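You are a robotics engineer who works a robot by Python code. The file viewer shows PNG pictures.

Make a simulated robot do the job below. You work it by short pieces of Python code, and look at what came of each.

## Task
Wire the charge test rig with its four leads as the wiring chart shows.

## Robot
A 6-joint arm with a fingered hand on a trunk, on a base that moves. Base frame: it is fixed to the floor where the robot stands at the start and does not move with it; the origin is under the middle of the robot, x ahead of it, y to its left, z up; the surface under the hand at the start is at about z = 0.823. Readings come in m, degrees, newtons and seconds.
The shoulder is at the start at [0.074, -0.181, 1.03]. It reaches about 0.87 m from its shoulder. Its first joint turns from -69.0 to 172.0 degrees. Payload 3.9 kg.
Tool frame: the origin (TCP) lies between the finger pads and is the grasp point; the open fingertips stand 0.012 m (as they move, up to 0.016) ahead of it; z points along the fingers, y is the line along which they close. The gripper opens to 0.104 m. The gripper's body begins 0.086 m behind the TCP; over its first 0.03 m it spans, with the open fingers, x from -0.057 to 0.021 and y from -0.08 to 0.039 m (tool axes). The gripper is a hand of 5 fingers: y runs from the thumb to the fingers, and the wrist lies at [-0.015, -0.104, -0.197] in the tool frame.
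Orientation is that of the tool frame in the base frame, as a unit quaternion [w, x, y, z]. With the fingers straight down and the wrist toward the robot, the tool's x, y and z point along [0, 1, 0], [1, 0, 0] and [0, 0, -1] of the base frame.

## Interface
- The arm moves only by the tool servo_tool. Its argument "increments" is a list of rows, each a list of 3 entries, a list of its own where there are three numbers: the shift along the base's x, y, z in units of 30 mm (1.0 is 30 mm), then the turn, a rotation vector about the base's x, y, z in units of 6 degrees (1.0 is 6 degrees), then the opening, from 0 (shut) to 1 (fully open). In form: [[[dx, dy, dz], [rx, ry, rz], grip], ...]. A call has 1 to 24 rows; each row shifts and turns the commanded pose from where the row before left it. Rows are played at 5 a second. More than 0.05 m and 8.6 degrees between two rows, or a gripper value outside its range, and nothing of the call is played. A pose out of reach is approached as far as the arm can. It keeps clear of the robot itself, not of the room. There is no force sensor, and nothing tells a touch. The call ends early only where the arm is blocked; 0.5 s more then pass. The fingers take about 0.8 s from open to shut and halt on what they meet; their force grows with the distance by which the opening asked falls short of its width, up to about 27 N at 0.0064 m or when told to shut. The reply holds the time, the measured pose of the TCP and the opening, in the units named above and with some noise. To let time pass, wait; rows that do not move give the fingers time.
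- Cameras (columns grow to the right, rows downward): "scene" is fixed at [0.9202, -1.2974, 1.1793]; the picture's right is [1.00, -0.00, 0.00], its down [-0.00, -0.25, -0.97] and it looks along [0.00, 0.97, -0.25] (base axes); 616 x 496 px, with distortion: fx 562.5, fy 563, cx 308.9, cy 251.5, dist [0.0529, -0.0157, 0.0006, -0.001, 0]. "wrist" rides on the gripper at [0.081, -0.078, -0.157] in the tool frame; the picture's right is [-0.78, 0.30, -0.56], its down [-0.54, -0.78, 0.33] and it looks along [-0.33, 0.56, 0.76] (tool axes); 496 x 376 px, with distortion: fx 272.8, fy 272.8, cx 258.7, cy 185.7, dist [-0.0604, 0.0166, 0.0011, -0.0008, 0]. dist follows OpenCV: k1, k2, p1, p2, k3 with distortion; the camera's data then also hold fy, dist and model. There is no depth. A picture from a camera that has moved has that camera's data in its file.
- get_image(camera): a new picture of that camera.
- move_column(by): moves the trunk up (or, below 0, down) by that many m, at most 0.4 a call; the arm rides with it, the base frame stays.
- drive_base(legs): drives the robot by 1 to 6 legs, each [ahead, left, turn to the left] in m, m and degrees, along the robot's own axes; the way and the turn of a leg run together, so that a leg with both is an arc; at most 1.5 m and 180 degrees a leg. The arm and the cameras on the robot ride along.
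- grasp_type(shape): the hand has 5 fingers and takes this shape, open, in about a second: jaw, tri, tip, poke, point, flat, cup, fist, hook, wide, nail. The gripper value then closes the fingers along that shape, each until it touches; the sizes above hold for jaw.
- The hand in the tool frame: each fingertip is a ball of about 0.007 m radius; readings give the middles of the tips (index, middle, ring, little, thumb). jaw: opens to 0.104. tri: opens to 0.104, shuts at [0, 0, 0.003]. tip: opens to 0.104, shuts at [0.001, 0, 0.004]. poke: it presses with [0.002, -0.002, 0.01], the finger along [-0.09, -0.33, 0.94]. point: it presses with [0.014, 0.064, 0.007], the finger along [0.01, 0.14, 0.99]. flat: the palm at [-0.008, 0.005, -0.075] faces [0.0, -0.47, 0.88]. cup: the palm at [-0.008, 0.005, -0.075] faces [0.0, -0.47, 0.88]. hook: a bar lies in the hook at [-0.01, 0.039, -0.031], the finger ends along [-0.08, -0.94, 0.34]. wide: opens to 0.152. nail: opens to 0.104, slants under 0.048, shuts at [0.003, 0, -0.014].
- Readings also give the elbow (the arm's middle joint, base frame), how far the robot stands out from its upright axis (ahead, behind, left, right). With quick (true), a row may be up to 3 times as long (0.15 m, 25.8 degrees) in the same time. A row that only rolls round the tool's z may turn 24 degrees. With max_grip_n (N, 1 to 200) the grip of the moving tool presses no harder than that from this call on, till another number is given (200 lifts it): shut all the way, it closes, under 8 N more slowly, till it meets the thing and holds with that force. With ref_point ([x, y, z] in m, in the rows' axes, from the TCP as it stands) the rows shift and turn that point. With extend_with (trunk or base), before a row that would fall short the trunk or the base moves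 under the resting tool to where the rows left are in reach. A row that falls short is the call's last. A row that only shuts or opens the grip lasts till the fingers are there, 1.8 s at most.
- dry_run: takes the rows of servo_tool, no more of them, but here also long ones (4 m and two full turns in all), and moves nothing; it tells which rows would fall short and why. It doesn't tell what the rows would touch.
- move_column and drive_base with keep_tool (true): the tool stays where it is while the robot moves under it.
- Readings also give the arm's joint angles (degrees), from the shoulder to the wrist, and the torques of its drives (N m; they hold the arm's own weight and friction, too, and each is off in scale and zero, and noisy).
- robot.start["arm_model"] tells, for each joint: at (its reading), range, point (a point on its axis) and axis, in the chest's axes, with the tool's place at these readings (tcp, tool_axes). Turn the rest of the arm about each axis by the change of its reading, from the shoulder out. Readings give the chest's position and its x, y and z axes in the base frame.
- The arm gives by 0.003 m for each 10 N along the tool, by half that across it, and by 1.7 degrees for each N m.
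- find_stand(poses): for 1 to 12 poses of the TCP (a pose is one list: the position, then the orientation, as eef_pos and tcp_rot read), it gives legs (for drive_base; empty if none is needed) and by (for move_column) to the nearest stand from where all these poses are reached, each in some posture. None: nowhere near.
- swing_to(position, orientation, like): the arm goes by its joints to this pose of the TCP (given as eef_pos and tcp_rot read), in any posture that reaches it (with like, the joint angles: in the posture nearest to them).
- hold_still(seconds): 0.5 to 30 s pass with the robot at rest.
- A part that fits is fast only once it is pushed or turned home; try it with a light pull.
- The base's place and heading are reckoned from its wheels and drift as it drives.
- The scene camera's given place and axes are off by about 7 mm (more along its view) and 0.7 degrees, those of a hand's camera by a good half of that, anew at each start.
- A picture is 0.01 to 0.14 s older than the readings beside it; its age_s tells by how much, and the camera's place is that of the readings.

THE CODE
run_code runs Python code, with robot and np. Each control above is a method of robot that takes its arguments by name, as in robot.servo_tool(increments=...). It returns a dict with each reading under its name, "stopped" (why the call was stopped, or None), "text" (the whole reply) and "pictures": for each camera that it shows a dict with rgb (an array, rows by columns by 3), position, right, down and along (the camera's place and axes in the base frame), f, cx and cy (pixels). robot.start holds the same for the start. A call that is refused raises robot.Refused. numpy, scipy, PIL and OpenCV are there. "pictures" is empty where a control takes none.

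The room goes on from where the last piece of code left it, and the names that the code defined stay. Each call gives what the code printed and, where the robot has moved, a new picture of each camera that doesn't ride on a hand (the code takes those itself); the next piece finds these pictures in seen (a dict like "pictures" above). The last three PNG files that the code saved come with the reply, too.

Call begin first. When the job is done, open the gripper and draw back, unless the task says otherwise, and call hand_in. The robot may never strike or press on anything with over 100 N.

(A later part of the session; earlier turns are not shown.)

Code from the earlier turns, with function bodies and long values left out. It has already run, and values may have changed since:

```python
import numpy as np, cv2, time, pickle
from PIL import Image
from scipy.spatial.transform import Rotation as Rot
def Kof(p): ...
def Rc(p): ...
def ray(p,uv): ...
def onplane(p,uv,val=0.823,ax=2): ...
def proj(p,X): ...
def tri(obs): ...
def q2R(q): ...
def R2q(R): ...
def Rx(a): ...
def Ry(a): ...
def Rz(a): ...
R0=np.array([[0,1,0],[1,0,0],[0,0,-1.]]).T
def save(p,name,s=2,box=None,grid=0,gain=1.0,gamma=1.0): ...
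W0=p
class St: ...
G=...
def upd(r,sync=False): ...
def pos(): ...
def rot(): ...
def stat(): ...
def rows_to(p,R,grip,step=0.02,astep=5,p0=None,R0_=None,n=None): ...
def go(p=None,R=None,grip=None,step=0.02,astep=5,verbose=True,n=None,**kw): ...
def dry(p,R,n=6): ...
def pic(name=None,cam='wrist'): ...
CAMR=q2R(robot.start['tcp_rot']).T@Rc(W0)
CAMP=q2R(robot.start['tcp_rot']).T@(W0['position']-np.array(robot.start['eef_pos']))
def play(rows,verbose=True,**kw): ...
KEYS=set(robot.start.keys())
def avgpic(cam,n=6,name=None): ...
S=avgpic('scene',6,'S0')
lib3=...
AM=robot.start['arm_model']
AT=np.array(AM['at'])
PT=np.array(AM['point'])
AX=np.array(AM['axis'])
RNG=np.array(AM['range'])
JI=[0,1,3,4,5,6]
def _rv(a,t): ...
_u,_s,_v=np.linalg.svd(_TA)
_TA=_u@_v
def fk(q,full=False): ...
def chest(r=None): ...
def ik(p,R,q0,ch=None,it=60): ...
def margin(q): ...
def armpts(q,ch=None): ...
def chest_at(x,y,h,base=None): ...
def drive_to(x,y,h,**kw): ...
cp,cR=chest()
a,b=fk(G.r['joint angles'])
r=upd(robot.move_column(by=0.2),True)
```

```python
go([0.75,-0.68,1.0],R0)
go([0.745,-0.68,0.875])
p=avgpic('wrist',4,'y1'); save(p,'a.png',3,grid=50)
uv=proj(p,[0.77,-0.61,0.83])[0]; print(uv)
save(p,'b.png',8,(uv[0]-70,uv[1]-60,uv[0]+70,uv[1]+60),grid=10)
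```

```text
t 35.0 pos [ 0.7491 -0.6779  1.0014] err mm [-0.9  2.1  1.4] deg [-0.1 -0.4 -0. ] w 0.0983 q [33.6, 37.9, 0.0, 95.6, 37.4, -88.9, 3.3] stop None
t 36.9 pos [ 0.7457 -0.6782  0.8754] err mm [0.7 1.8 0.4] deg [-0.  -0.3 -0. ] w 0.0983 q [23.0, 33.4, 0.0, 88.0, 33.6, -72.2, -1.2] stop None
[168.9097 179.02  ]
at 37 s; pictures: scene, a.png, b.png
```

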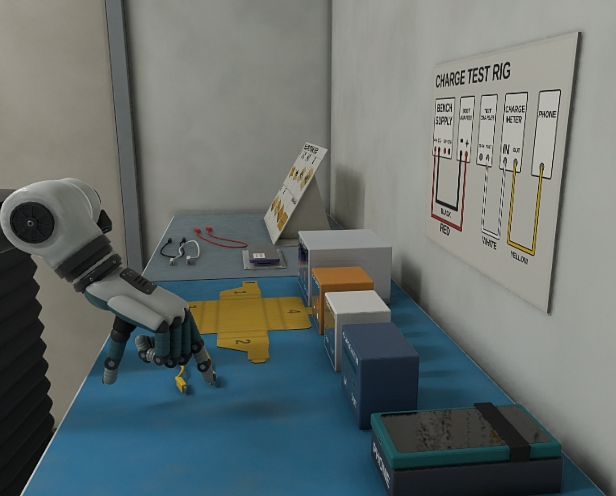

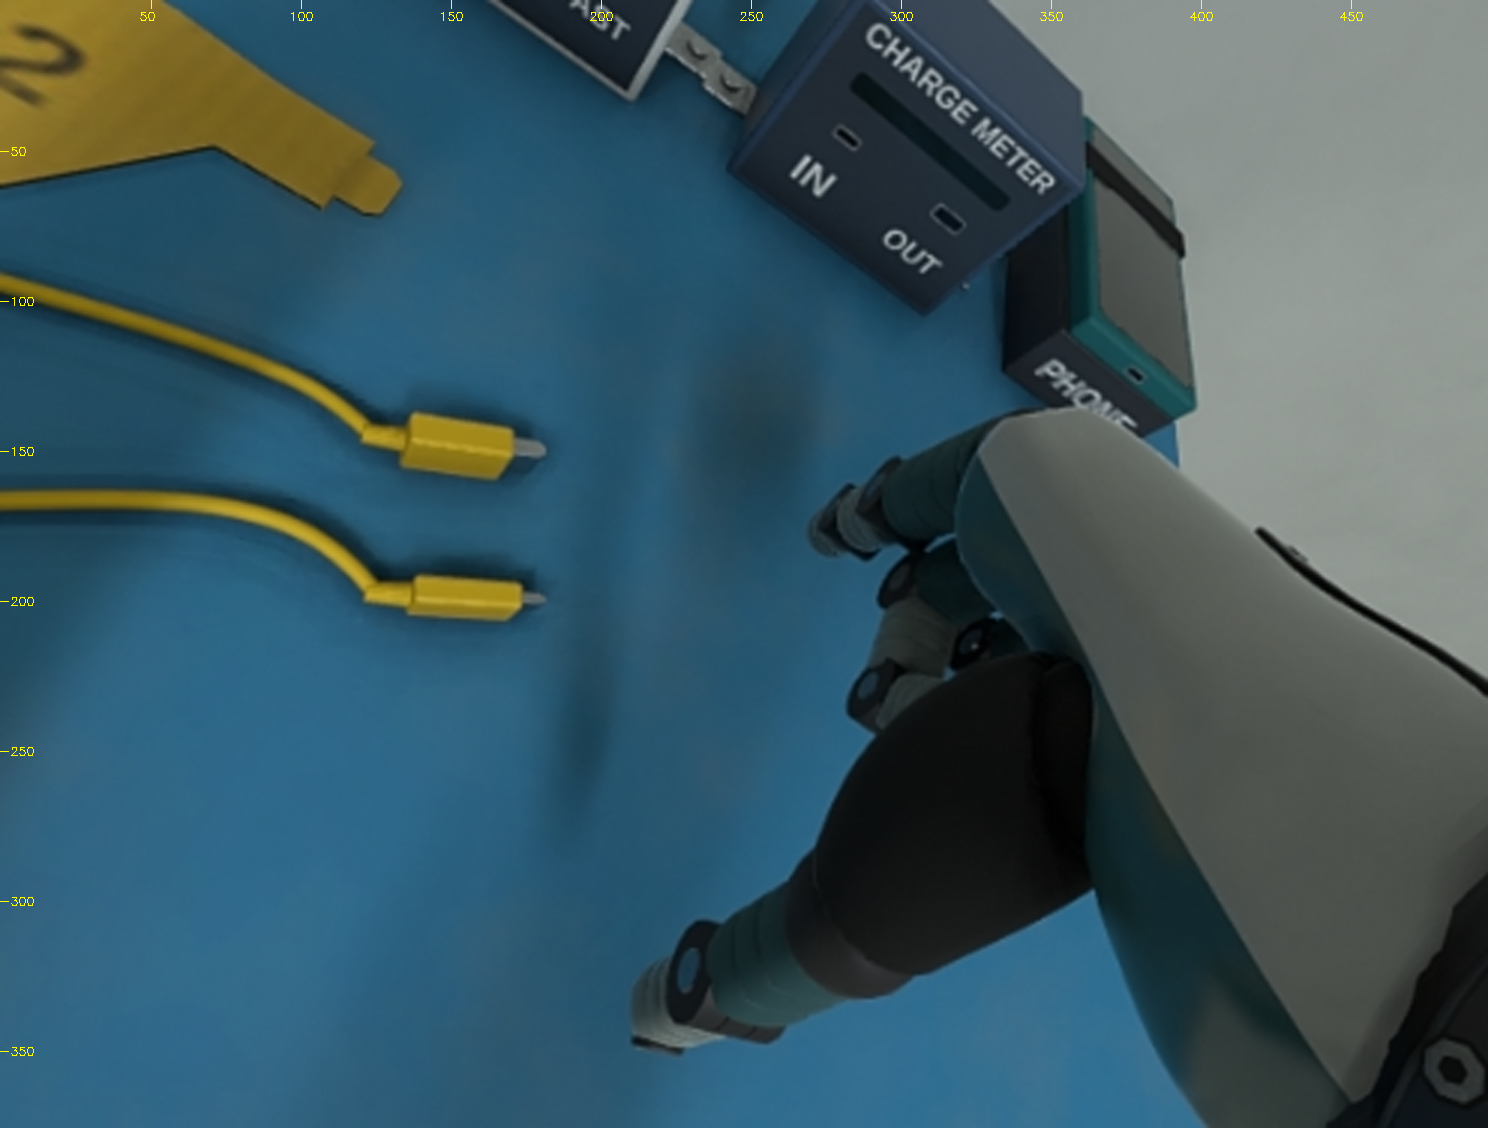

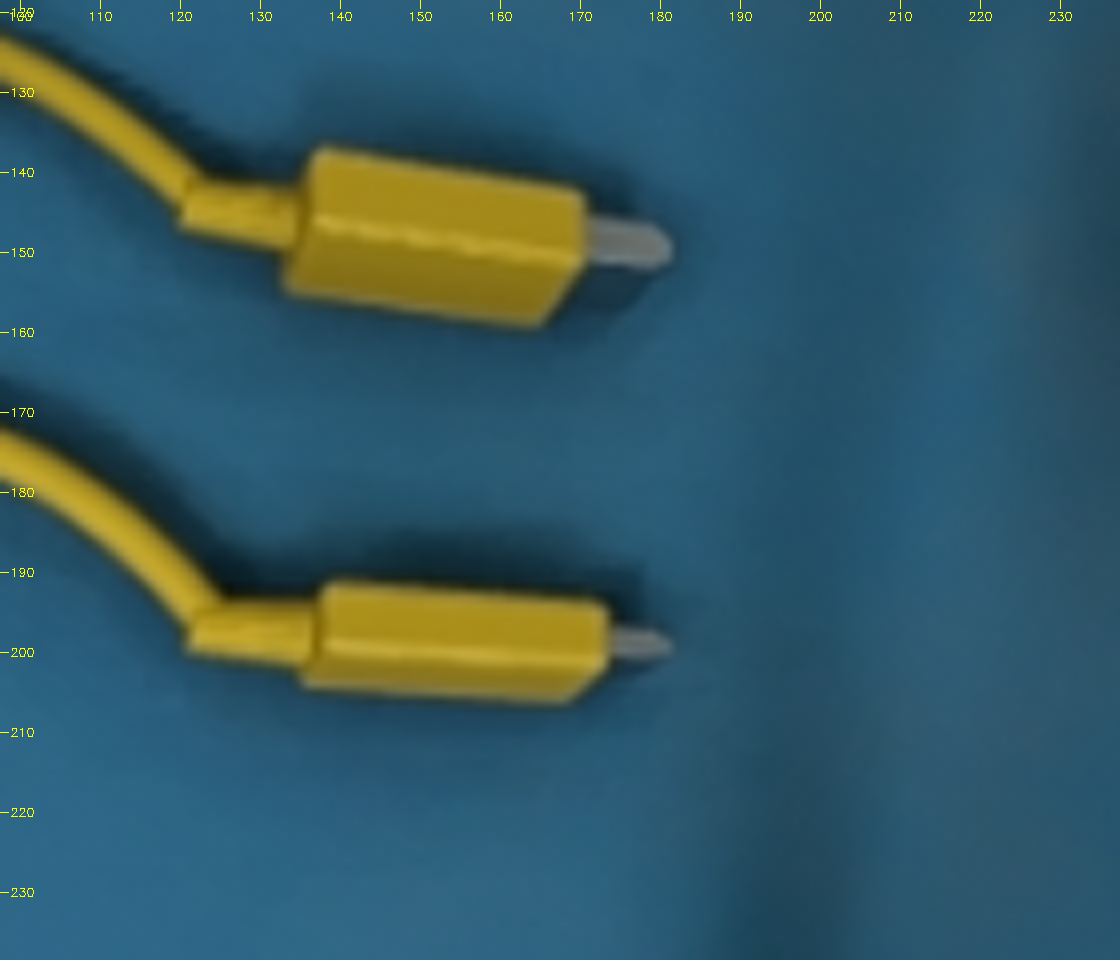

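```python
def tool_for_cam(R,target,uv,dist):
    p=dict(W0); Rcam=R@CAMR
    n=cv2.undistortPoints(np.array([[uv]],float),Kof(W0),np.array(W0['dist'],float))[0,0]; d=Rcam@np.array([n[0],n[1],1.]); d/=np.linalg.norm(d)
    return np.array(target)-dist*d-R@CAMP
print(tri([(G.pics['y1'],(848/3-1/3,138/3-1/3)),(G.pics['chart1'],(958/3-1/3,1068/3-1/3))]))
print(tri([(G.pics['y1'],(948/3-1/3,218/3-1/3)),(G.pics['chart1'],(1030/3-1/3,1108/3-1/3))]))
print(tri([(G.pics['y1'],(1135/3-1/3,374/3-1/3)),(G.pics['chart2'],(973/3-1/3,1056/3-1/3))]))
print(tri([(W0,(719/2-.25,193/2-.25)),(G.pics['chart2'],(563/3-1/3,853/3-1/3))]))
print(tri([(G.pics['chart1'],(565/3-1/3,843/3-1/3)),(G.pics['chart2'],(270/3-1/3,703/3-1/3))]))
go([0.76,-0.68,0.95],grip=0.3)
R=Rz(-10)@Ry(-20)@R0
t=tool_for_cam(R,[0.97,-0.66,0.865],(190,130),0.26); print(t)
q,e=ik(t,R,G.r['joint angles']); print(q,e)
```

```text
(array([ 0.9547, -0.6321,  0.8766]), [array([-0.72,  0.88]), array([ 0.41, -0.72])])
(array([ 0.9606, -0.6813,  0.8773]), [array([-0.77,  0.84]), array([ 0.41, -0.75])])
(array([ 0.9582, -0.7841,  0.8861]), [array([-0.97,  0.43]), array([ 0.61, -0.55])])
(array([ 0.9497, -0.5423,  0.8719]), [array([-0.4 ,  1.03]), array([ 0.22, -1.5 ])])
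(array([ 0.9321, -0.4052,  0.8694]), [array([-0.18,  0.41]), array([ 0.26, -0.49])])
t 38.2 pos [ 0.7601 -0.6786  0.9511] err mm [0.1 1.4 1.1] deg [-0.1 -0.4 -0. ] w 0.0322 q [31.1, 34.6, 0.0, 90.3, 34.3, -82.2, 0.1] stop None
[ 0.8668 -0.7175  0.8839]
[ 39.0674  25.0742   0.      58.1886  23.8414 -40.888   -4.6776] 2.3432269010209983e-06
at 38 s; pictures: scene
```

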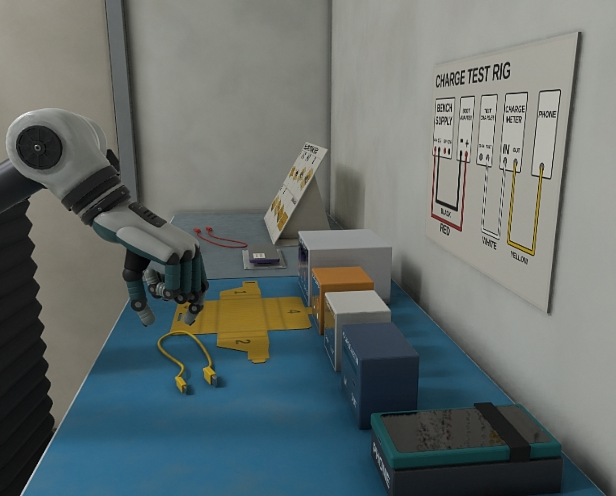

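```python
HP=np.array([[x,y,z] for x in (-0.058,0.024) for y,z in ((-0.03,0.012),(0.03,0.012),(0.045,-0.04),(0.04,-0.086),(-0.06,-0.05),(-0.08,-0.116),(0.02,-0.129))]+[[0.1,-0.078,-0.157],[-0.015,-0.104,-0.197]])
def clear(p,R):
    P=HP@R.T+p
    front=0.955-0.127*(P[:,1]+0.63)-P[:,0]
    return round(P[:,2].min()-0.823,3), round(np.maximum(front,P[:,2]-0.93).min(),3)
views=[]
for yaw,tilt,roll,tg,uv,d in [(-10,-20,0,[0.958,-0.66,0.875],(190,130),0.26),(10,-30,0,[0.958,-0.66,0.875],(150,150),0.27),(-35,-25,0,[0.958,-0.66,0.875],(150,120),0.26),
   (-50,-30,0,[0.958,-0.66,0.875],(120,200),0.27),(-20,-15,0,[0.958,-0.66,0.875],(320,70),0.27),(30,-25,0,[0.958,-0.66,0.875],(250,100),0.28),(10,-35,30,[0.958,-0.66,0.875],(200,150),0.28),(10,-35,-30,[0.958,-0.66,0.875],(200,150),0.28),
   (0,-25,0,[0.958,-0.785,0.885],(200,130),0.27),(-30,-25,0,[0.958,-0.785,0.885],(170,150),0.27),(0,-25,0,[0.95,-0.54,0.872],(200,130),0.27),(25,-30,0,[0.95,-0.54,0.872],(200,130),0.27),(-30,-25,0,[0.95,-0.54,0.872],(170,150),0.27)]:
    R=Rz(yaw)@Ry(tilt)@R0@Rot.from_rotvec(np.array([0,0.6,0.8])*roll,degrees=True).as_matrix()
    t=tool_for_cam(R,tg,uv,d); q,e=ik(t,R,[39,25,0,58,23,-40,-4]); print(t,clear(t,R),np.round(q),round(e,4),armpts(q)[2]); views.append((t,R))
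```

```text
[ 0.8548 -0.7175  0.8939] (np.float64(0.049), np.float64(0.073)) [ 36.  26.   0.  64.  24. -44.  -2.] 0.0 [ 0.4062 -0.572   1.0166]
[ 0.889  -0.7672  0.9139] (np.float64(0.066), np.float64(0.048)) [ 54.  35.   0.  35.  74. -44. -61.] 0.0195 [ 0.4471 -0.6141  1.1012]
[ 0.8263 -0.6986  0.8965] (np.float64(0.05), np.float64(0.097)) [ 28.  17.   0.  72. -21. -47.  42.] 0.0 [ 0.3806 -0.5237  0.9744]
[ 0.8525 -0.6751  0.9562] (np.float64(0.108), np.float64(0.07)) [ 37.   9.   0.  65. -45. -57.  58.] 0.0 [ 0.4295 -0.4779  0.9966]
[ 0.8232 -0.6249  0.7986] (np.float64(-0.044), np.float64(0.09)) [ 27.  12.   0.  66.  -6. -42.  23.] 0.0 [ 0.379  -0.4957  0.9646]
[ 0.8675 -0.7629  0.8396] (np.float64(-0.007), np.float64(0.052)) [ 47.  35.   0.  39.  85. -69. -75.] 0.1269 [ 0.4303 -0.6127  1.0755]
[ 0.8504 -0.7155  0.8621] (np.float64(-0.012), np.float64(0.081)) [ 40.  35.   0.  43.  91. -38. -41.] 0.0 [ 0.4038 -0.6165  1.0502]
[ 0.8715 -0.7359  0.9146] (np.float64(0.057), np.float64(0.055)) [ 38.  35.   0.  58.  74. -38. -79.] 0.0 [ 0.3988 -0.6153  1.0443]
[ 0.854  -0.8518  0.8955] (np.float64(0.049), np.float64(0.094)) [ 54.  38.   0.  31.  69. -43. -55.] 0.0517 [ 0.4399 -0.629   1.1106]
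[ 0.8417 -0.8091  0.9231] (np.float64(0.077), np.float64(0.095)) [ 37.  29.   0.  58.   2. -37.  25.] 0.0 [ 0.4074 -0.5865  1.0277]
[ 0.846  -0.6068  0.8825] (np.float64(0.036), np.float64(0.071)) [ 26.  19.   0.  80.  22. -43.  -5.] 0.0 [ 0.3713 -0.5328  0.9723]
[ 0.8835 -0.6447  0.8733] (np.float64(0.025), np.float64(0.025)) [ 52.  29.   0.  35.  79. -52. -72.] 0.0 [ 0.4576 -0.5833  1.0824]
[ 0.8337 -0.5641  0.9101] (np.float64(0.064), np.float64(0.072)) [ 27.   2.   0.  81. -32. -52.  37.] 0.0 [ 0.382  -0.434   0.9576]
at 38 s; pictures: none, as the robot has not moved
```

```python
def safe_go(t,R,lift=0.96,**kw):
    a=G.cp.copy()
    mid=(a+t)/2; mid[2]=max(lift,a[2],t[2]); mid[0]=min(a[0],t[0])-0.01
    Rm=Rot.from_rotvec(Rot.from_matrix(R@G.cR.T).as_rotvec()/2).as_matrix()@G.cR
    go(mid,Rm,verbose=False,**kw)
    if G.bad: return
    go(t,R,**kw)
cal=[]
sel=[0,2,3,12,10,7,9]
vs=[views[i] for i in sel]
vs.append((np.array([0.81,-0.70,0.92]),views[6][1])); vs.append((np.array([0.81,-0.62,0.89]),Rz(-20)@Ry(-25)@R0)); vs.append((np.array([0.80,-0.66,0.92]),Rz(25)@Ry(-20)@R0))
for i,(t,R) in enumerate(vs):
    print(clear(t,R))
    safe_go(t,R,lift=0.93)
    upd(robot.hold_still(seconds=0.5))
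    cal.append(avgpic('wrist',4,'cal%d'%i))
im=np.vstack([np.hstack([cal[i*3+j]['rgb'] if i*3+j<len(cal) else cal[0]['rgb']*0 for j in range(3)]) for i in range(4)])
save(im,'a.png',1); save(cal[0],'b.png',3,grid=50)
```

```text
(np.float64(0.049), np.float64(0.073))
t 41.2 pos [ 0.856  -0.7166  0.8955] err mm [1.2 0.9 1.6] deg [-0.  -0.   0.3] w 0.0306 q [35.0, 26.7, 0.0, 66.5, 23.3, -44.7, -1.1] stop None
(np.float64(0.05), np.float64(0.097))
t 43.9 pos [ 0.8271 -0.6959  0.8969] err mm [0.8 2.7 0.4] deg [-0.  -0.3  0.1] w 0.0306 q [26.9, 17.4, 0.0, 74.6, -21.0, -48.0, 41.8] stop None
(np.float64(0.108), np.float64(0.07))
t 46.6 pos [ 0.8529 -0.6719  0.9564] err mm [0.4 3.2 0.2] deg [ 0.2 -0.1  0. ] w 0.0306 q [36.6, 9.0, 0.0, 67.6, -44.6, -57.6, 56.9] stop None
(np.float64(0.064), np.float64(0.072))
t 49.6 pos [ 0.8349 -0.5622  0.91  ] err mm [ 1.2  1.9 -0.1] deg [-0.1  0.1 -0.3] w 0.0306 q [26.3, 1.2, 0.0, 82.0, -32.7, -53.1, 36.9] stop None
(np.float64(0.036), np.float64(0.071))
t 52.4 pos [ 0.8471 -0.6047  0.8849] err mm [1.1 2.1 2.4] deg [-0.  -0.2  0. ] w 0.0306 q [25.4, 18.9, 0.0, 81.5, 21.3, -43.4, -3.9] stop None
(np.float64(0.057), np.float64(0.055))
t 55.6 pos [ 0.8726 -0.7348  0.9153] err mm [1.1 1.1 0.7] deg [-0.1 -0.1  0. ] w 0.0306 q [36.2, 35.4, 0.0, 60.9, 72.7, -38.0, -76.0] stop None
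(np.float64(0.077), np.float64(0.095))
t 59.5 pos [ 0.8434 -0.8069  0.9264] err mm [1.7 2.2 3.3] deg [-0.  -0.1  0.1] w 0.0306 q [36.1, 29.6, 0.0, 60.7, 1.7, -38.9, 25.4] stop None
(np.float64(0.046), np.float64(0.12))
t 63.1 pos [ 0.811  -0.6978  0.9214] err mm [1.  2.2 1.4] deg [ 0.  -0.2 -0.1] w 0.0306 q [19.4, 42.5, 0.0, 78.7, 73.2, -32.0, -4.1] stop None
(np.float64(0.043), np.float64(0.104))
t 66.2 pos [ 0.8099 -0.6179  0.8912] err mm [-0.1  2.1  1.2] deg [-0.1 -0.   0.1] w 0.0306 q [19.5, 13.9, 0.0, 88.3, -9.8, -47.9, 25.5] stop None
(np.float64(0.075), np.float64(0.11))
t 69.3 pos [ 0.7996 -0.6586  0.9216] err mm [-0.4  1.4  1.6] deg [-0.1 -0.   0. ] w 0.0306 q [28.8, 38.9, 0.0, 79.7, 66.9, -60.0, -35.3] stop None
at 70 s; pictures: scene, a.png, b.png
```

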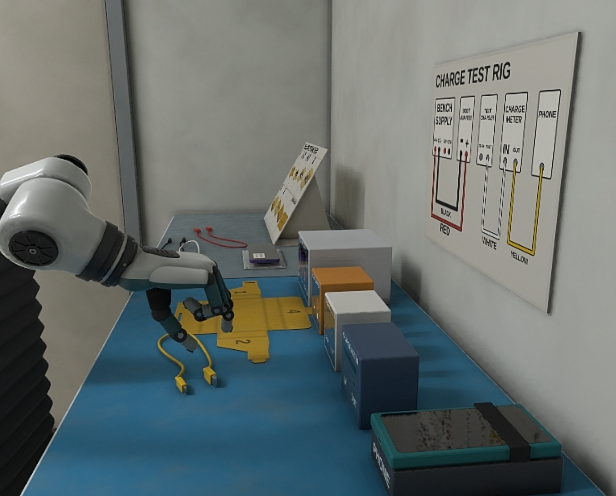

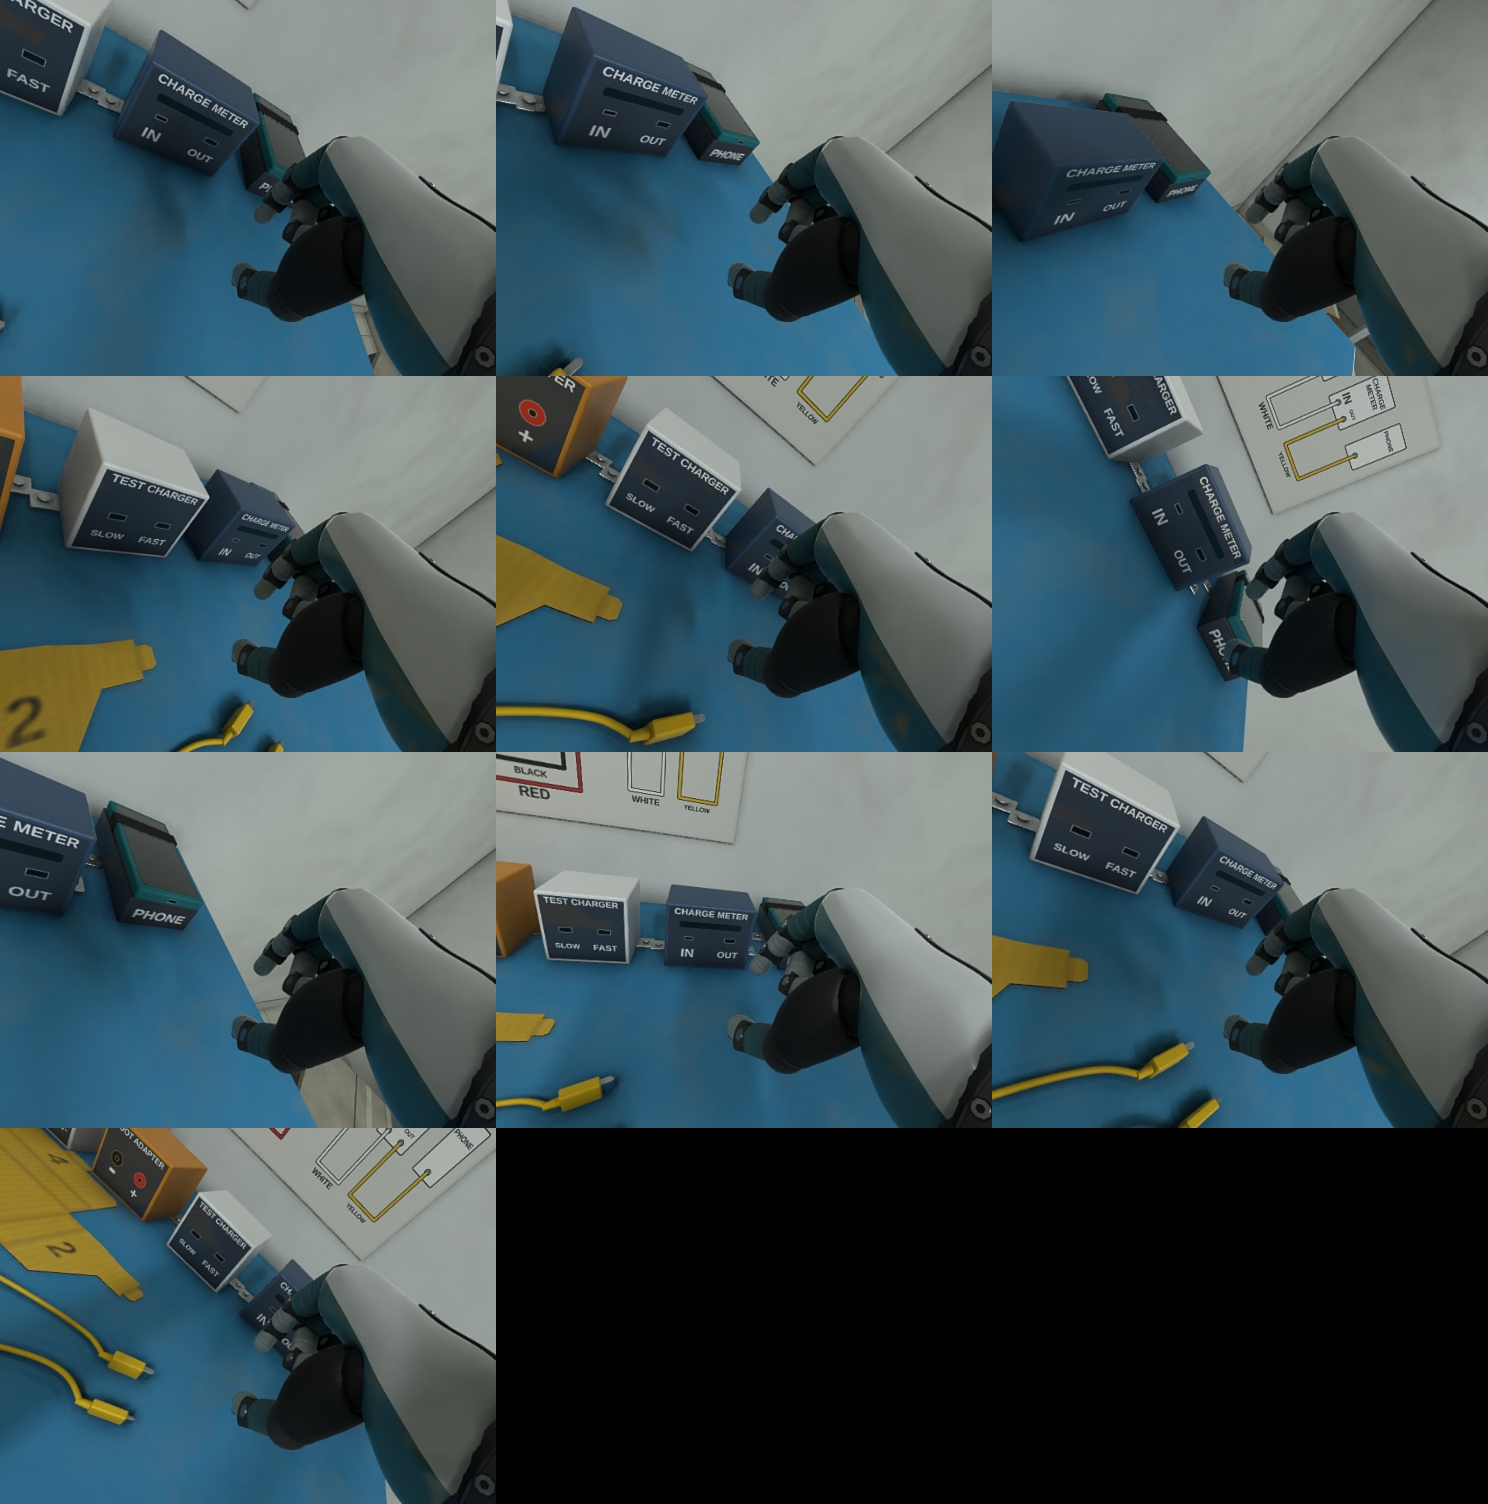

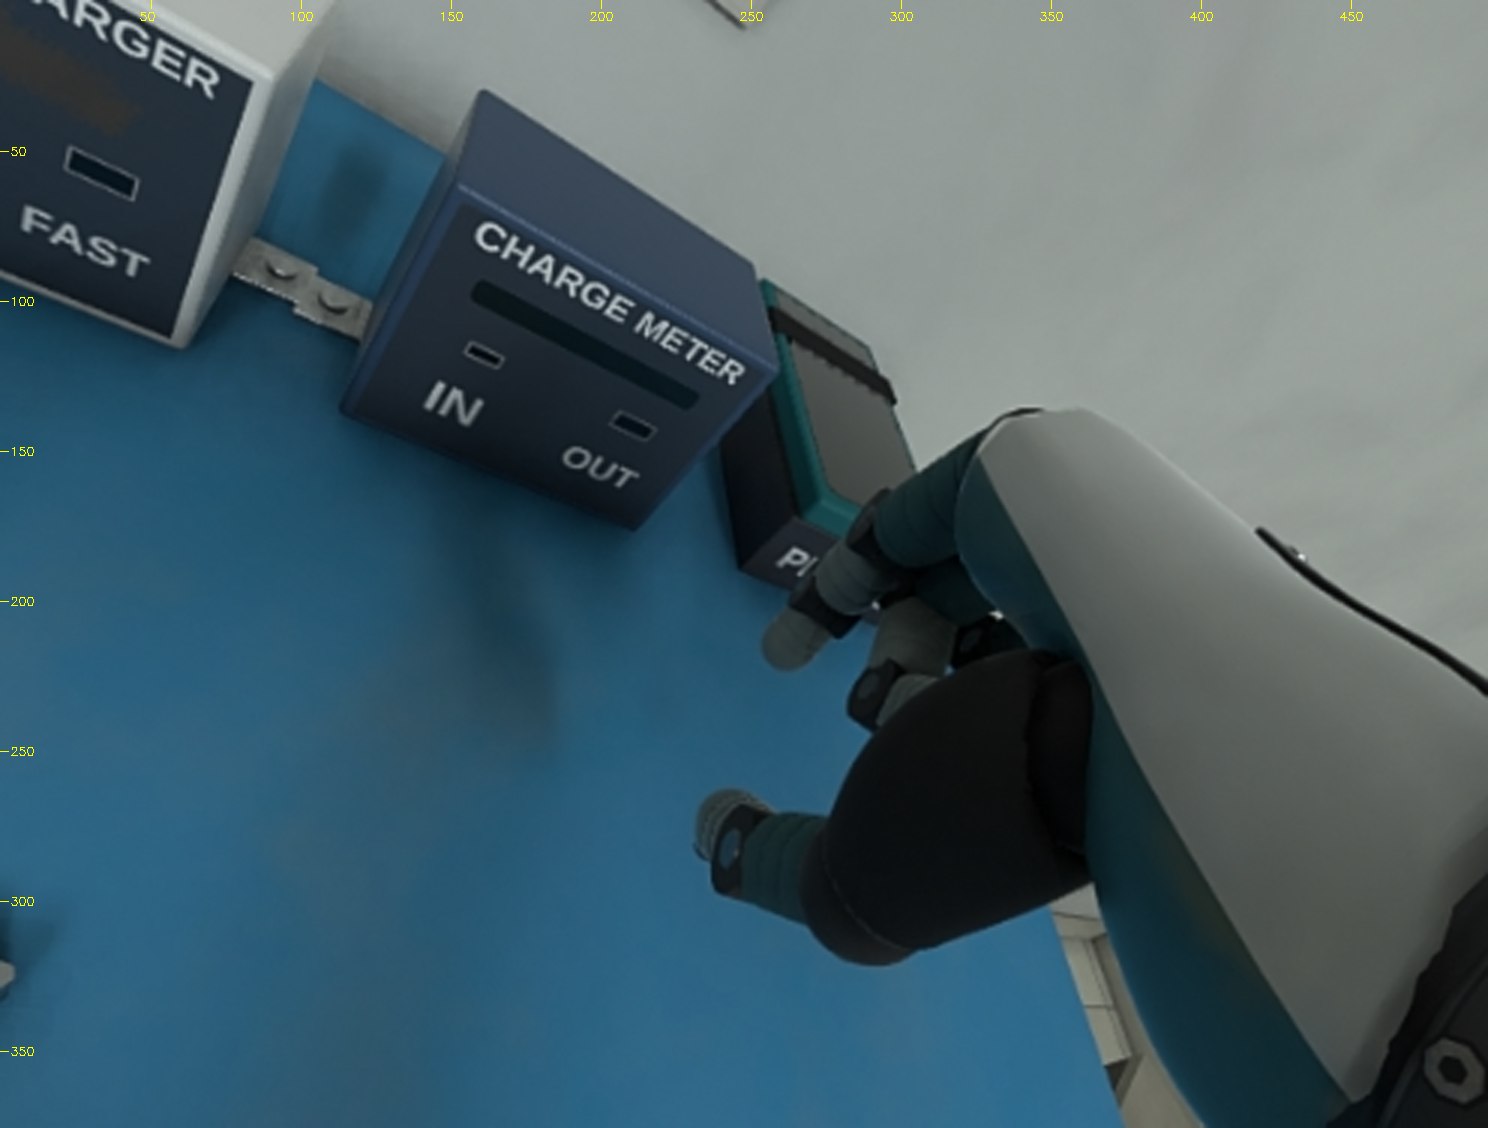

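```python
lib4=r'''
from scipy.optimize import least_squares
from scipy import ndimage as ndi
if not hasattr(G,'he'): G.he=np.zeros(6)
def ortho(R):
    u,s,v=np.linalg.svd(R); return u@v
def corr(p,he=None):
    he=G.he if he is None else he
    R=ortho(Rc(p)); q=dict(p); q['position']=np.array(p['position'])+R@he[:3]; R2=R@Rot.from_rotvec(he[3:]).as_matrix()
    q['right'],q['down'],q['along']=R2.T; return q
def fproj(p,X):
    c=(np.asarray(X,float)-p['position'])@Rc(p); x=c[...,0]/c[...,2]; y=c[...,1]/c[...,2]; k1,k2,p1,p2,k3=p['dist']; r2=x*x+y*y; s=1+k1*r2+k2*r2*r2+k3*r2**3
    u=x*s+2*p1*x*y+p2*(r2+2*x*x); v=y*s+p1*(r2+2*y*y)+2*p2*x*y
    out=np.stack([p['f']*u+p['cx'],p['fy']*v+p['cy']],-1); out[c[...,2]<0.01]=-999; return out
def rect(p,X,U,V,w,h,res,color=False):
    a=(np.arange(int(round(w/res))+1)*res-w/2); b=(np.arange(int(round(h/res))+1)*res-h/2)
    P=np.array(X)+a[None,:,None]*U+b[:,None,None]*V; uv=fproj(p,P).astype(np.float32)
    im=p['rgb'].astype(np.float32)
    if not color: im=im.mean(2)
    H,Wd=im.shape[:2]
    ok=(uv[...,0]>1)&(uv[...,0]<Wd-2)&(uv[...,1]>1)&(uv[...,1]<H-2)
    return cv2.remap(im,uv[...,0],uv[...,1],cv2.INTER_CUBIC),ok
def match(T,I):
    m=cv2.matchTemplate(I,T,cv2.TM_CCOEFF_NORMED); j,i=np.unravel_index(m.argmax(),m.shape)
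    if i in(0,m.shape[1]-1) or j in (0,m.shape[0]-1): return None,0
    A=np.array([[1,x,y,x*x,x*y,y*y] for y in(-1,0,1) for x in(-1,0,1)],float); c=np.linalg.lstsq(A,m[j-1:j+2,i-1:i+2].ravel(),rcond=None)[0]
    d=-np.linalg.solve([[2*c[3],c[4]],[c[4],2*c[5]]],c[1:3])
    return np.array([i+d[0]-(m.shape[1]-1)/2,j+d[1]-(m.shape[0]-1)/2]),m.max()
def onpl(p,uv,X0,n):
    o,d=ray(p,uv); return o+d*((np.array(X0)-o)@n)/(d@n)
'''
open('lib4.py','w').write(lib4); exec(lib4)
BY=7.3
A_=Rz(BY)@np.array([1.,0,0]); U_=Rz(BY)@np.array([0,-1.,0]); V_=np.array([0,0,-1.])
ims=[]
for i in (0,3,4,6,7,8):
    ims.append(rect(cal[i],[0.956,-0.64,0.875],U_,V_,0.4,0.12,0.0004,True)[0])
save(np.vstack(ims),'a.png',1,grid=50)
```

```text
at 70 s; pictures: a.png
```

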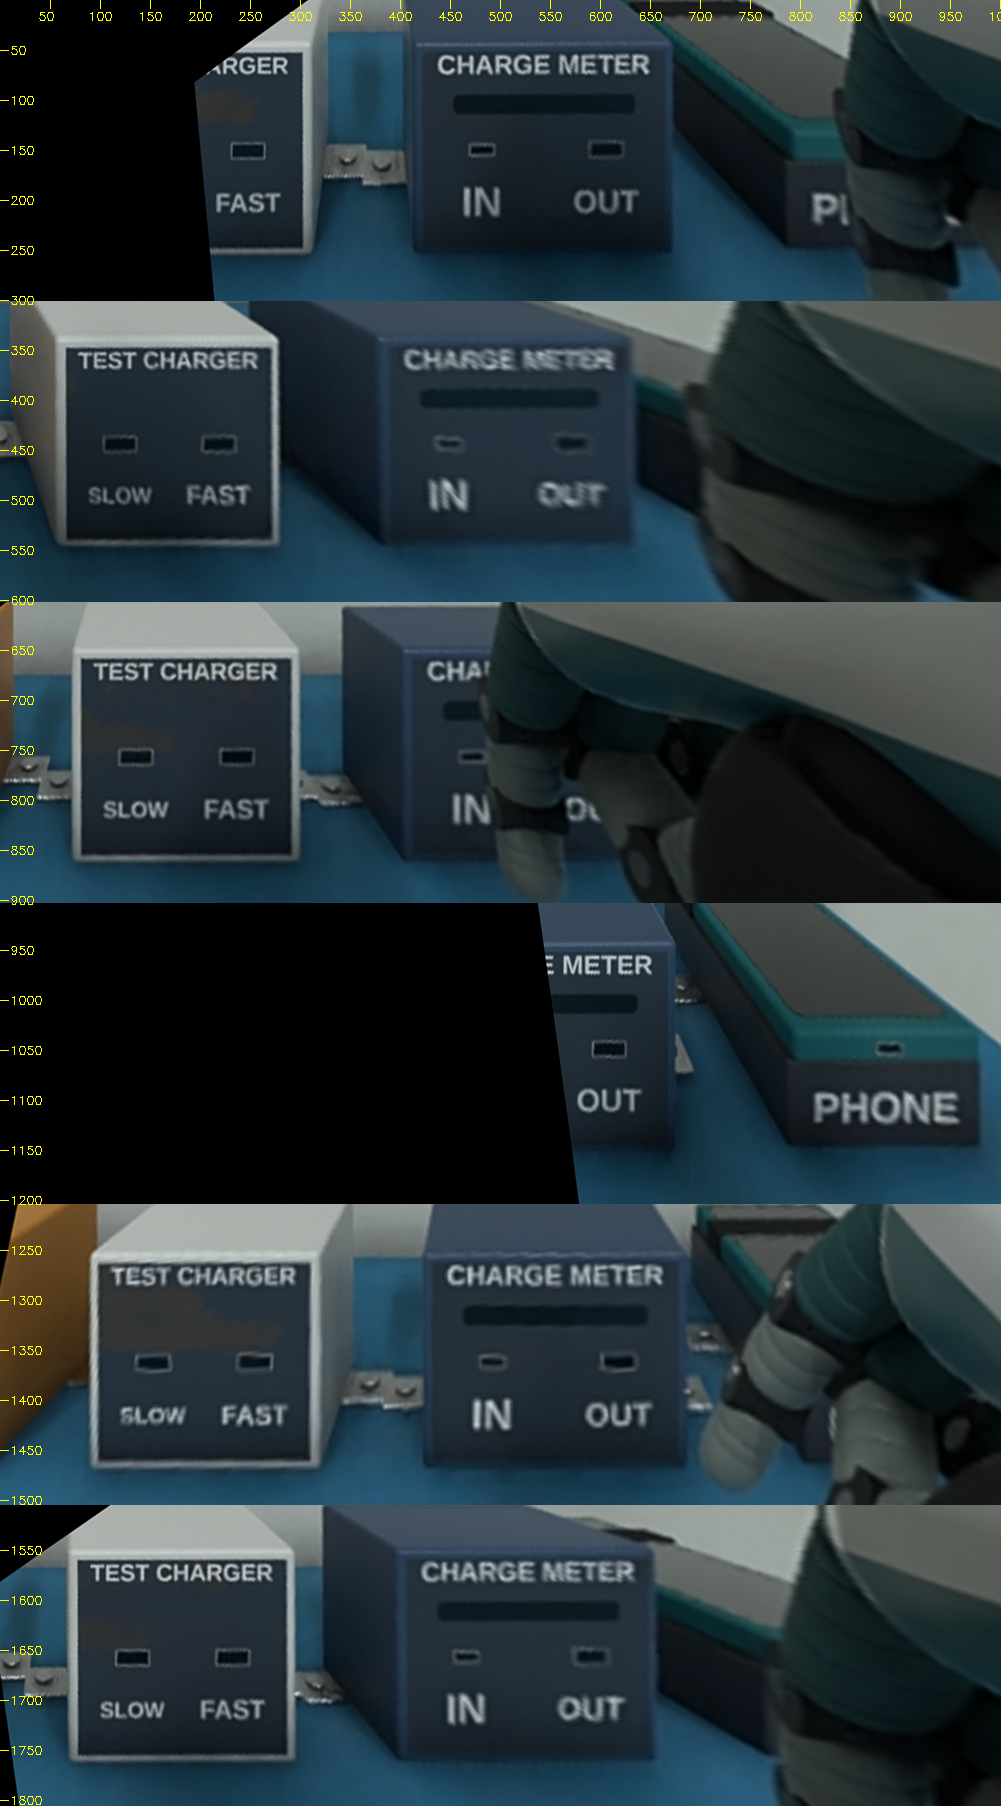

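```python
def rp(x,y,row): return np.array([0.956,-0.64,0.875])+U_*(x*0.0004-0.2)+V_*((y-301*row)*0.0004-0.06)
# name: (ref view, initial point, w,h, plane axes)
L={}
def addL(name,ref,X,w,h,U=None,V=None):
    p=G.pics[ref]; L[name]=dict(ref=ref,uv=fproj(p,np.array([X]))[0],X=np.array(X),w=w,h=h,U=U_ if U is None else U,V=V_ if V is None else V)
addL('sSLOW','cal4',rp(136,757,2),.02,.013); addL('sFAST','cal4',rp(237,757,2),.02,.013)
addL('tSLOW','cal4',rp(136,810,2),.032,.013); addL('tFAST','cal4',rp(237,810,2),.032,.013)
addL('tTEST','cal4',rp(128,672,2),.03,.009); addL('tGER','cal4',rp(243,672,2),.03,.009)
addL('sIN','cal0',rp(482,150,0),.018,.012); addL('sOUT','cal0',rp(606,149,0),.02,.013)
addL('tIN','cal0',rp(482,202,0),.024,.018); addL('tOUT','cal0',rp(606,202,0),.032,.016)
addL('tCHA','cal0',rp(478,65,0),.034,.012); addL('tMET','cal0',rp(612,65,0),.034,.012)
addL('sPH','cal6',rp(889,1048,3),.02,.008); addL('tPH','cal6',rp(886,1108,3),.062,.018)
for k in L:
    o,d=ray(G.pics[L[k]['ref']],L[k]['uv']); L[k]['X']=L[k]['X']+d*0.008/(d@A_)
EX=np.array([1.,0,0]);EY=np.array([0,-1.,0])
addL('two','cal9',onplane(cal[9],(68,121),0.825),.03,.03,EX,EY)
addL('tab','cal4',onplane(cal[4],(608-496,603-376),0.825),.035,.035,EX,EY)
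addL('yel','cal7',onpl(cal[7],(697-496,809-752),[1.15,-0.6,1],A_),.07,.025)
addL('whi','cal7',onpl(cal[7],(646-496,800-752),[1.15,-0.6,1],A_),.07,.025)
addL('bplus','cal4',onpl(cal[4],(532-496,412-376),[0.935,-0.405,0.87],A_),.022,.022)
names=['cal%d'%i for i in range(10)]+['y1']
def observe(L,P,names,srch=0.012,thr=0.8):
    obs=[]
    for k,l in L.items():
        res=max(0.0003,l['w']/100)
        pr=P[l['ref']]; X=onpl(pr,l['uv'],l['X'],np.cross(l['U'],l['V']))
        T=l.get('T'); 
        T,ok=rect(pr,X,l['U'],l['V'],l['w'],l['h'],res)
        n=int(round(srch/res))
        for nm in names:
            I,ok=rect(P[nm],X,l['U'],l['V'],l['w']+2*n*res,l['h']+2*n*res,res)
            if not ok[n:-n,n:-n].all(): continue
            d,s=match(T,I)
            if d is None or s<thr: continue
            obs.append((k,nm,fproj(P[nm],np.array([X+(d[0]*l['U']+d[1]*l['V'])*res]))[0],s))
    return obs
def BA(L,obs,names,sp=0.0003,sr=0.001,fixhe=False):
    ks=list(L); 
    def unpack(x): return x[:6],x[6:6+3*len(ks)].reshape(-1,3),x[6+3*len(ks):].reshape(-1,6)
    def poses(x):
        he,Xs,dv=unpack(x); return {nm:corr(corr(G.pics[nm],he),dv[i]) for i,nm in enumerate(names)}
    by={nm:[(ks.index(o[0]),o[2]) for o in obs if o[1]==nm] for nm in names}
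    def f(x):
        he,Xs,dv=unpack(x); P=poses(x); r=[]
        for nm in names:
            if by[nm]: r.append(((fproj(P[nm],Xs[[b[0] for b in by[nm]]])-np.array([b[1] for b in by[nm]]))/0.15).ravel())
        r+= [(dv[:,:3]/sp).ravel(),(dv[:,3:]/sr).ravel(),(he-G.he)*1e6 if fixhe else np.r_[he[:3]/0.005,he[3:]/0.01],((Xs-X0)/0.05).ravel()]
        return np.concatenate(r)
    X0=np.array([L[k]['X'] for k in ks])
    s=least_squares(f,np.r_[G.he,X0.ravel(),np.zeros(6*len(names))],loss='soft_l1',x_scale=0.001,max_nfev=40)
    he,Xs,dv=unpack(s.x); P=poses(s.x)
    for k,X in zip(ks,Xs): L[k]['X']=X
    e=np.array([np.linalg.norm(fproj(P[o[1]],L[o[0]]['X'][None])[0]-o[2]) for o in obs])
    C=np.linalg.pinv(s.jac.T@s.jac)
    print('n',len(obs),'med err',np.median(e),'max',e.max(),'he',he[:3]*1e3,np.degrees(he[3:]),'sd',np.sqrt(np.diag(C))[:3]*1e3,'pose dev mm',dv[:,:3].std(0)*1e3,'deg',np.degrees(dv[:,3:].std(0)))
    return he,P,e
P={nm:corr(G.pics[nm]) for nm in names}
for it,s_ in enumerate((0.008,0.004,0.002)):
    obs=observe(L,P,names,s_,0.8); he,P,e=BA(L,obs,names)
for k in L: print(k,L[k]['X'],sum(o[0]==k for o in obs))
```

```text
n 104 med err 0.043969530063217424 max 0.2642682099137524 he [ 1.1611 -2.1277  4.6228] [ 0.0239 -0.2328  0.2885] sd [0.7697 0.649  0.6268] pose dev mm [0.2867 0.3422 0.4787] deg [0.0353 0.076  0.0171]
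n 109 med err 0.04407613125672246 max 0.18593364488131103 he [ 1.1194 -2.1674  4.6095] [ 0.0177 -0.2303  0.2849] sd [0.7187 0.6192 0.5827] pose dev mm [0.2919 0.3538 0.5974] deg [0.0283 0.0755 0.0196]
n 109 med err 0.04413617972889599 max 0.18661298319519198 he [ 1.1077 -2.1658  4.6123] [ 0.0175 -0.2291  0.2847] sd [0.7187 0.6195 0.5823] pose dev mm [0.2924 0.354  0.5993] deg [0.0281 0.0755 0.0197]
sSLOW [ 0.9526 -0.4959  0.8683] 5
sFAST [ 0.9578 -0.5376  0.8682] 7
tSLOW [ 0.9528 -0.4958  0.8462] 5
tFAST [ 0.9581 -0.5376  0.8459] 7
tTEST [ 0.9524 -0.4927  0.9036] 5
tGER [ 0.9585 -0.5403  0.9034] 6
sIN [ 0.9706 -0.635   0.8677] 8
sOUT [ 0.9772 -0.6867  0.8677] 9
tIN [ 0.9708 -0.6348  0.8457] 10
tOUT [ 0.9774 -0.6865  0.8454] 9
tCHA [ 0.9706 -0.6336  0.9032] 8
tMET [ 0.9777 -0.6895  0.9028] 8
sPH [ 0.9918 -0.8042  0.8678] 3
tPH [ 0.994  -0.8041  0.8405] 3
two [ 0.8215 -0.4571  0.8277] 1
tab [ 0.8519 -0.5221  0.8251] 6
yel [ 1.1929 -0.6053  1.0017] 4
whi [ 1.1809 -0.5211  1.0027] 3
bplus [ 0.9405 -0.3971  0.8689] 2
at 70 s; pictures: none, as the robot has not moved
```

```python
G.he=he.copy(); BY=7.25
A_=Rz(BY)@np.array([1.,0,0]); U_=Rz(BY)@np.array([0,-1.,0])
go([0.78,-0.70,1.02],Rz(-10)@R0)
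for t in ([0.78,-0.9,1.08],[0.75,-0.95,1.1],[0.8,-0.85,1.1]):
  for R in (R0,Rz(-20)@R0):
    q,e=ik(t,R,G.r['joint angles']); print(t,np.round(q),round(e,4))
drive_to(0.25,-0.62,0)
```

```text
t 72.0 pos [ 0.7805 -0.6972  1.0229] err mm [0.5 2.8 2.9] deg [ 0.1 -0.2  0. ] w 0.0306 q [43.0, 32.4, 0.0, 85.7, 26.3, -90.5, 5.6] stop None
[0.78, -0.9, 1.08] [ 79.  41.   0.  31.  31. -83. -41.] 0.0565
[0.78, -0.9, 1.08] [ 91.  39.   0.  10.  13. -64. -21.] 0.0059
[0.75, -0.95, 1.1] [ 76.  45.   0.  38.  35. -91. -45.] 0.0902
[0.75, -0.95, 1.1] [ 75.  45.   0.  38.  25. -81. -22.] 0.0435
[0.8, -0.85, 1.1] [ 86.  37.   0.  23.  25. -79. -36.] 0.0166
[0.8, -0.85, 1.1] [ 77.  36.   0.  37.  17. -78. -11.] 0.0001
base [0.2461, -0.6177, -0.6] None []
t 75.5 pos [ 0.8199 -1.081   1.0216] err mm [0. 0. 0.] deg [0. 0. 0.] w 0.0306 q [43.0, 32.4, 0.0, 85.7, 26.2, -90.5, 5.4] stop None
at 75 s; pictures: scene
```

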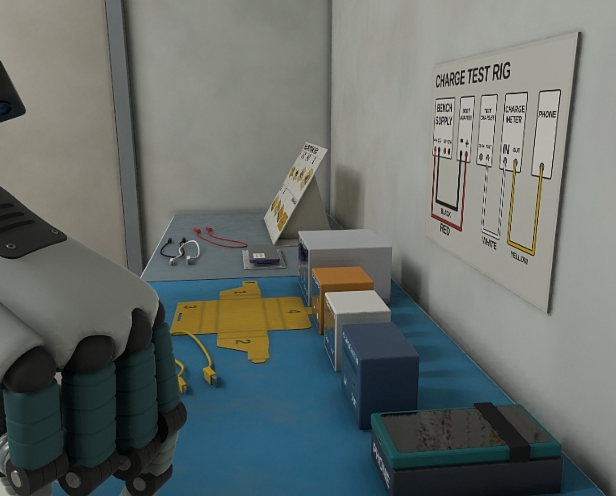

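```python
go([0.93,-0.95,1.05],Rx(-14)@R0,grip=0.08)
print(G.r['fingertips'])
s1=pic('h_tip','scene'); uv=proj(s1,pos())[0]; print(uv)
a=save(s1,None,3,(uv[0]-200,uv[1]-200,uv[0]+100,uv[1]+50))
w1=pic('hw_tip')
upd(robot.grasp_type(shape='nail')); go(grip=0.14); print(G.r['fingertips'])
s2=pic('h_nail','scene'); b=save(s2,None,3,(uv[0]-200,uv[1]-200,uv[0]+100,uv[1]+50))
w2=pic('hw_nail')
Image.fromarray(np.hstack([a,b])).save('a.png')
Image.fromarray(np.hstack([save(w,None,5,(190,160,340,330),gamma=0.7) for w in (w1,w2)])).save('b.png')
```

```text
t 77.8 pos [ 0.9313 -0.9502  1.0501] err mm [ 1.3 -0.2  0.1] deg [-0.  -0.1  0.2] w 0.009 q [61.5, 5.4, 0.0, 62.4, -5.8, -83.6, -10.7] stop None
[[0.0009, 0.0113, 0.0035], [-0.0083, -0.0038, -0.047], [-0.0252, -0.0069, -0.0554], [-0.0354, -0.0082, -0.0603], [0.0001, -0.0121, 0.0026]]
[325.4215 308.9971]
t 81.1 pos [ 0.9318 -0.9498  1.0502] err mm [1.8 0.2 0.2] deg [-0.  -0.1  0.2] w 0.0136 q [61.6, 5.4, 0.0, 62.3, -5.8, -83.6, -10.6] stop None
[[0.0032, 0.0144, -0.0143], [-0.0083, -0.0038, -0.047], [-0.0252, -0.0069, -0.0554], [-0.0357, -0.008, -0.0616], [0.0022, -0.0148, -0.0149]]
at 81 s; pictures: scene, a.png, b.png
```

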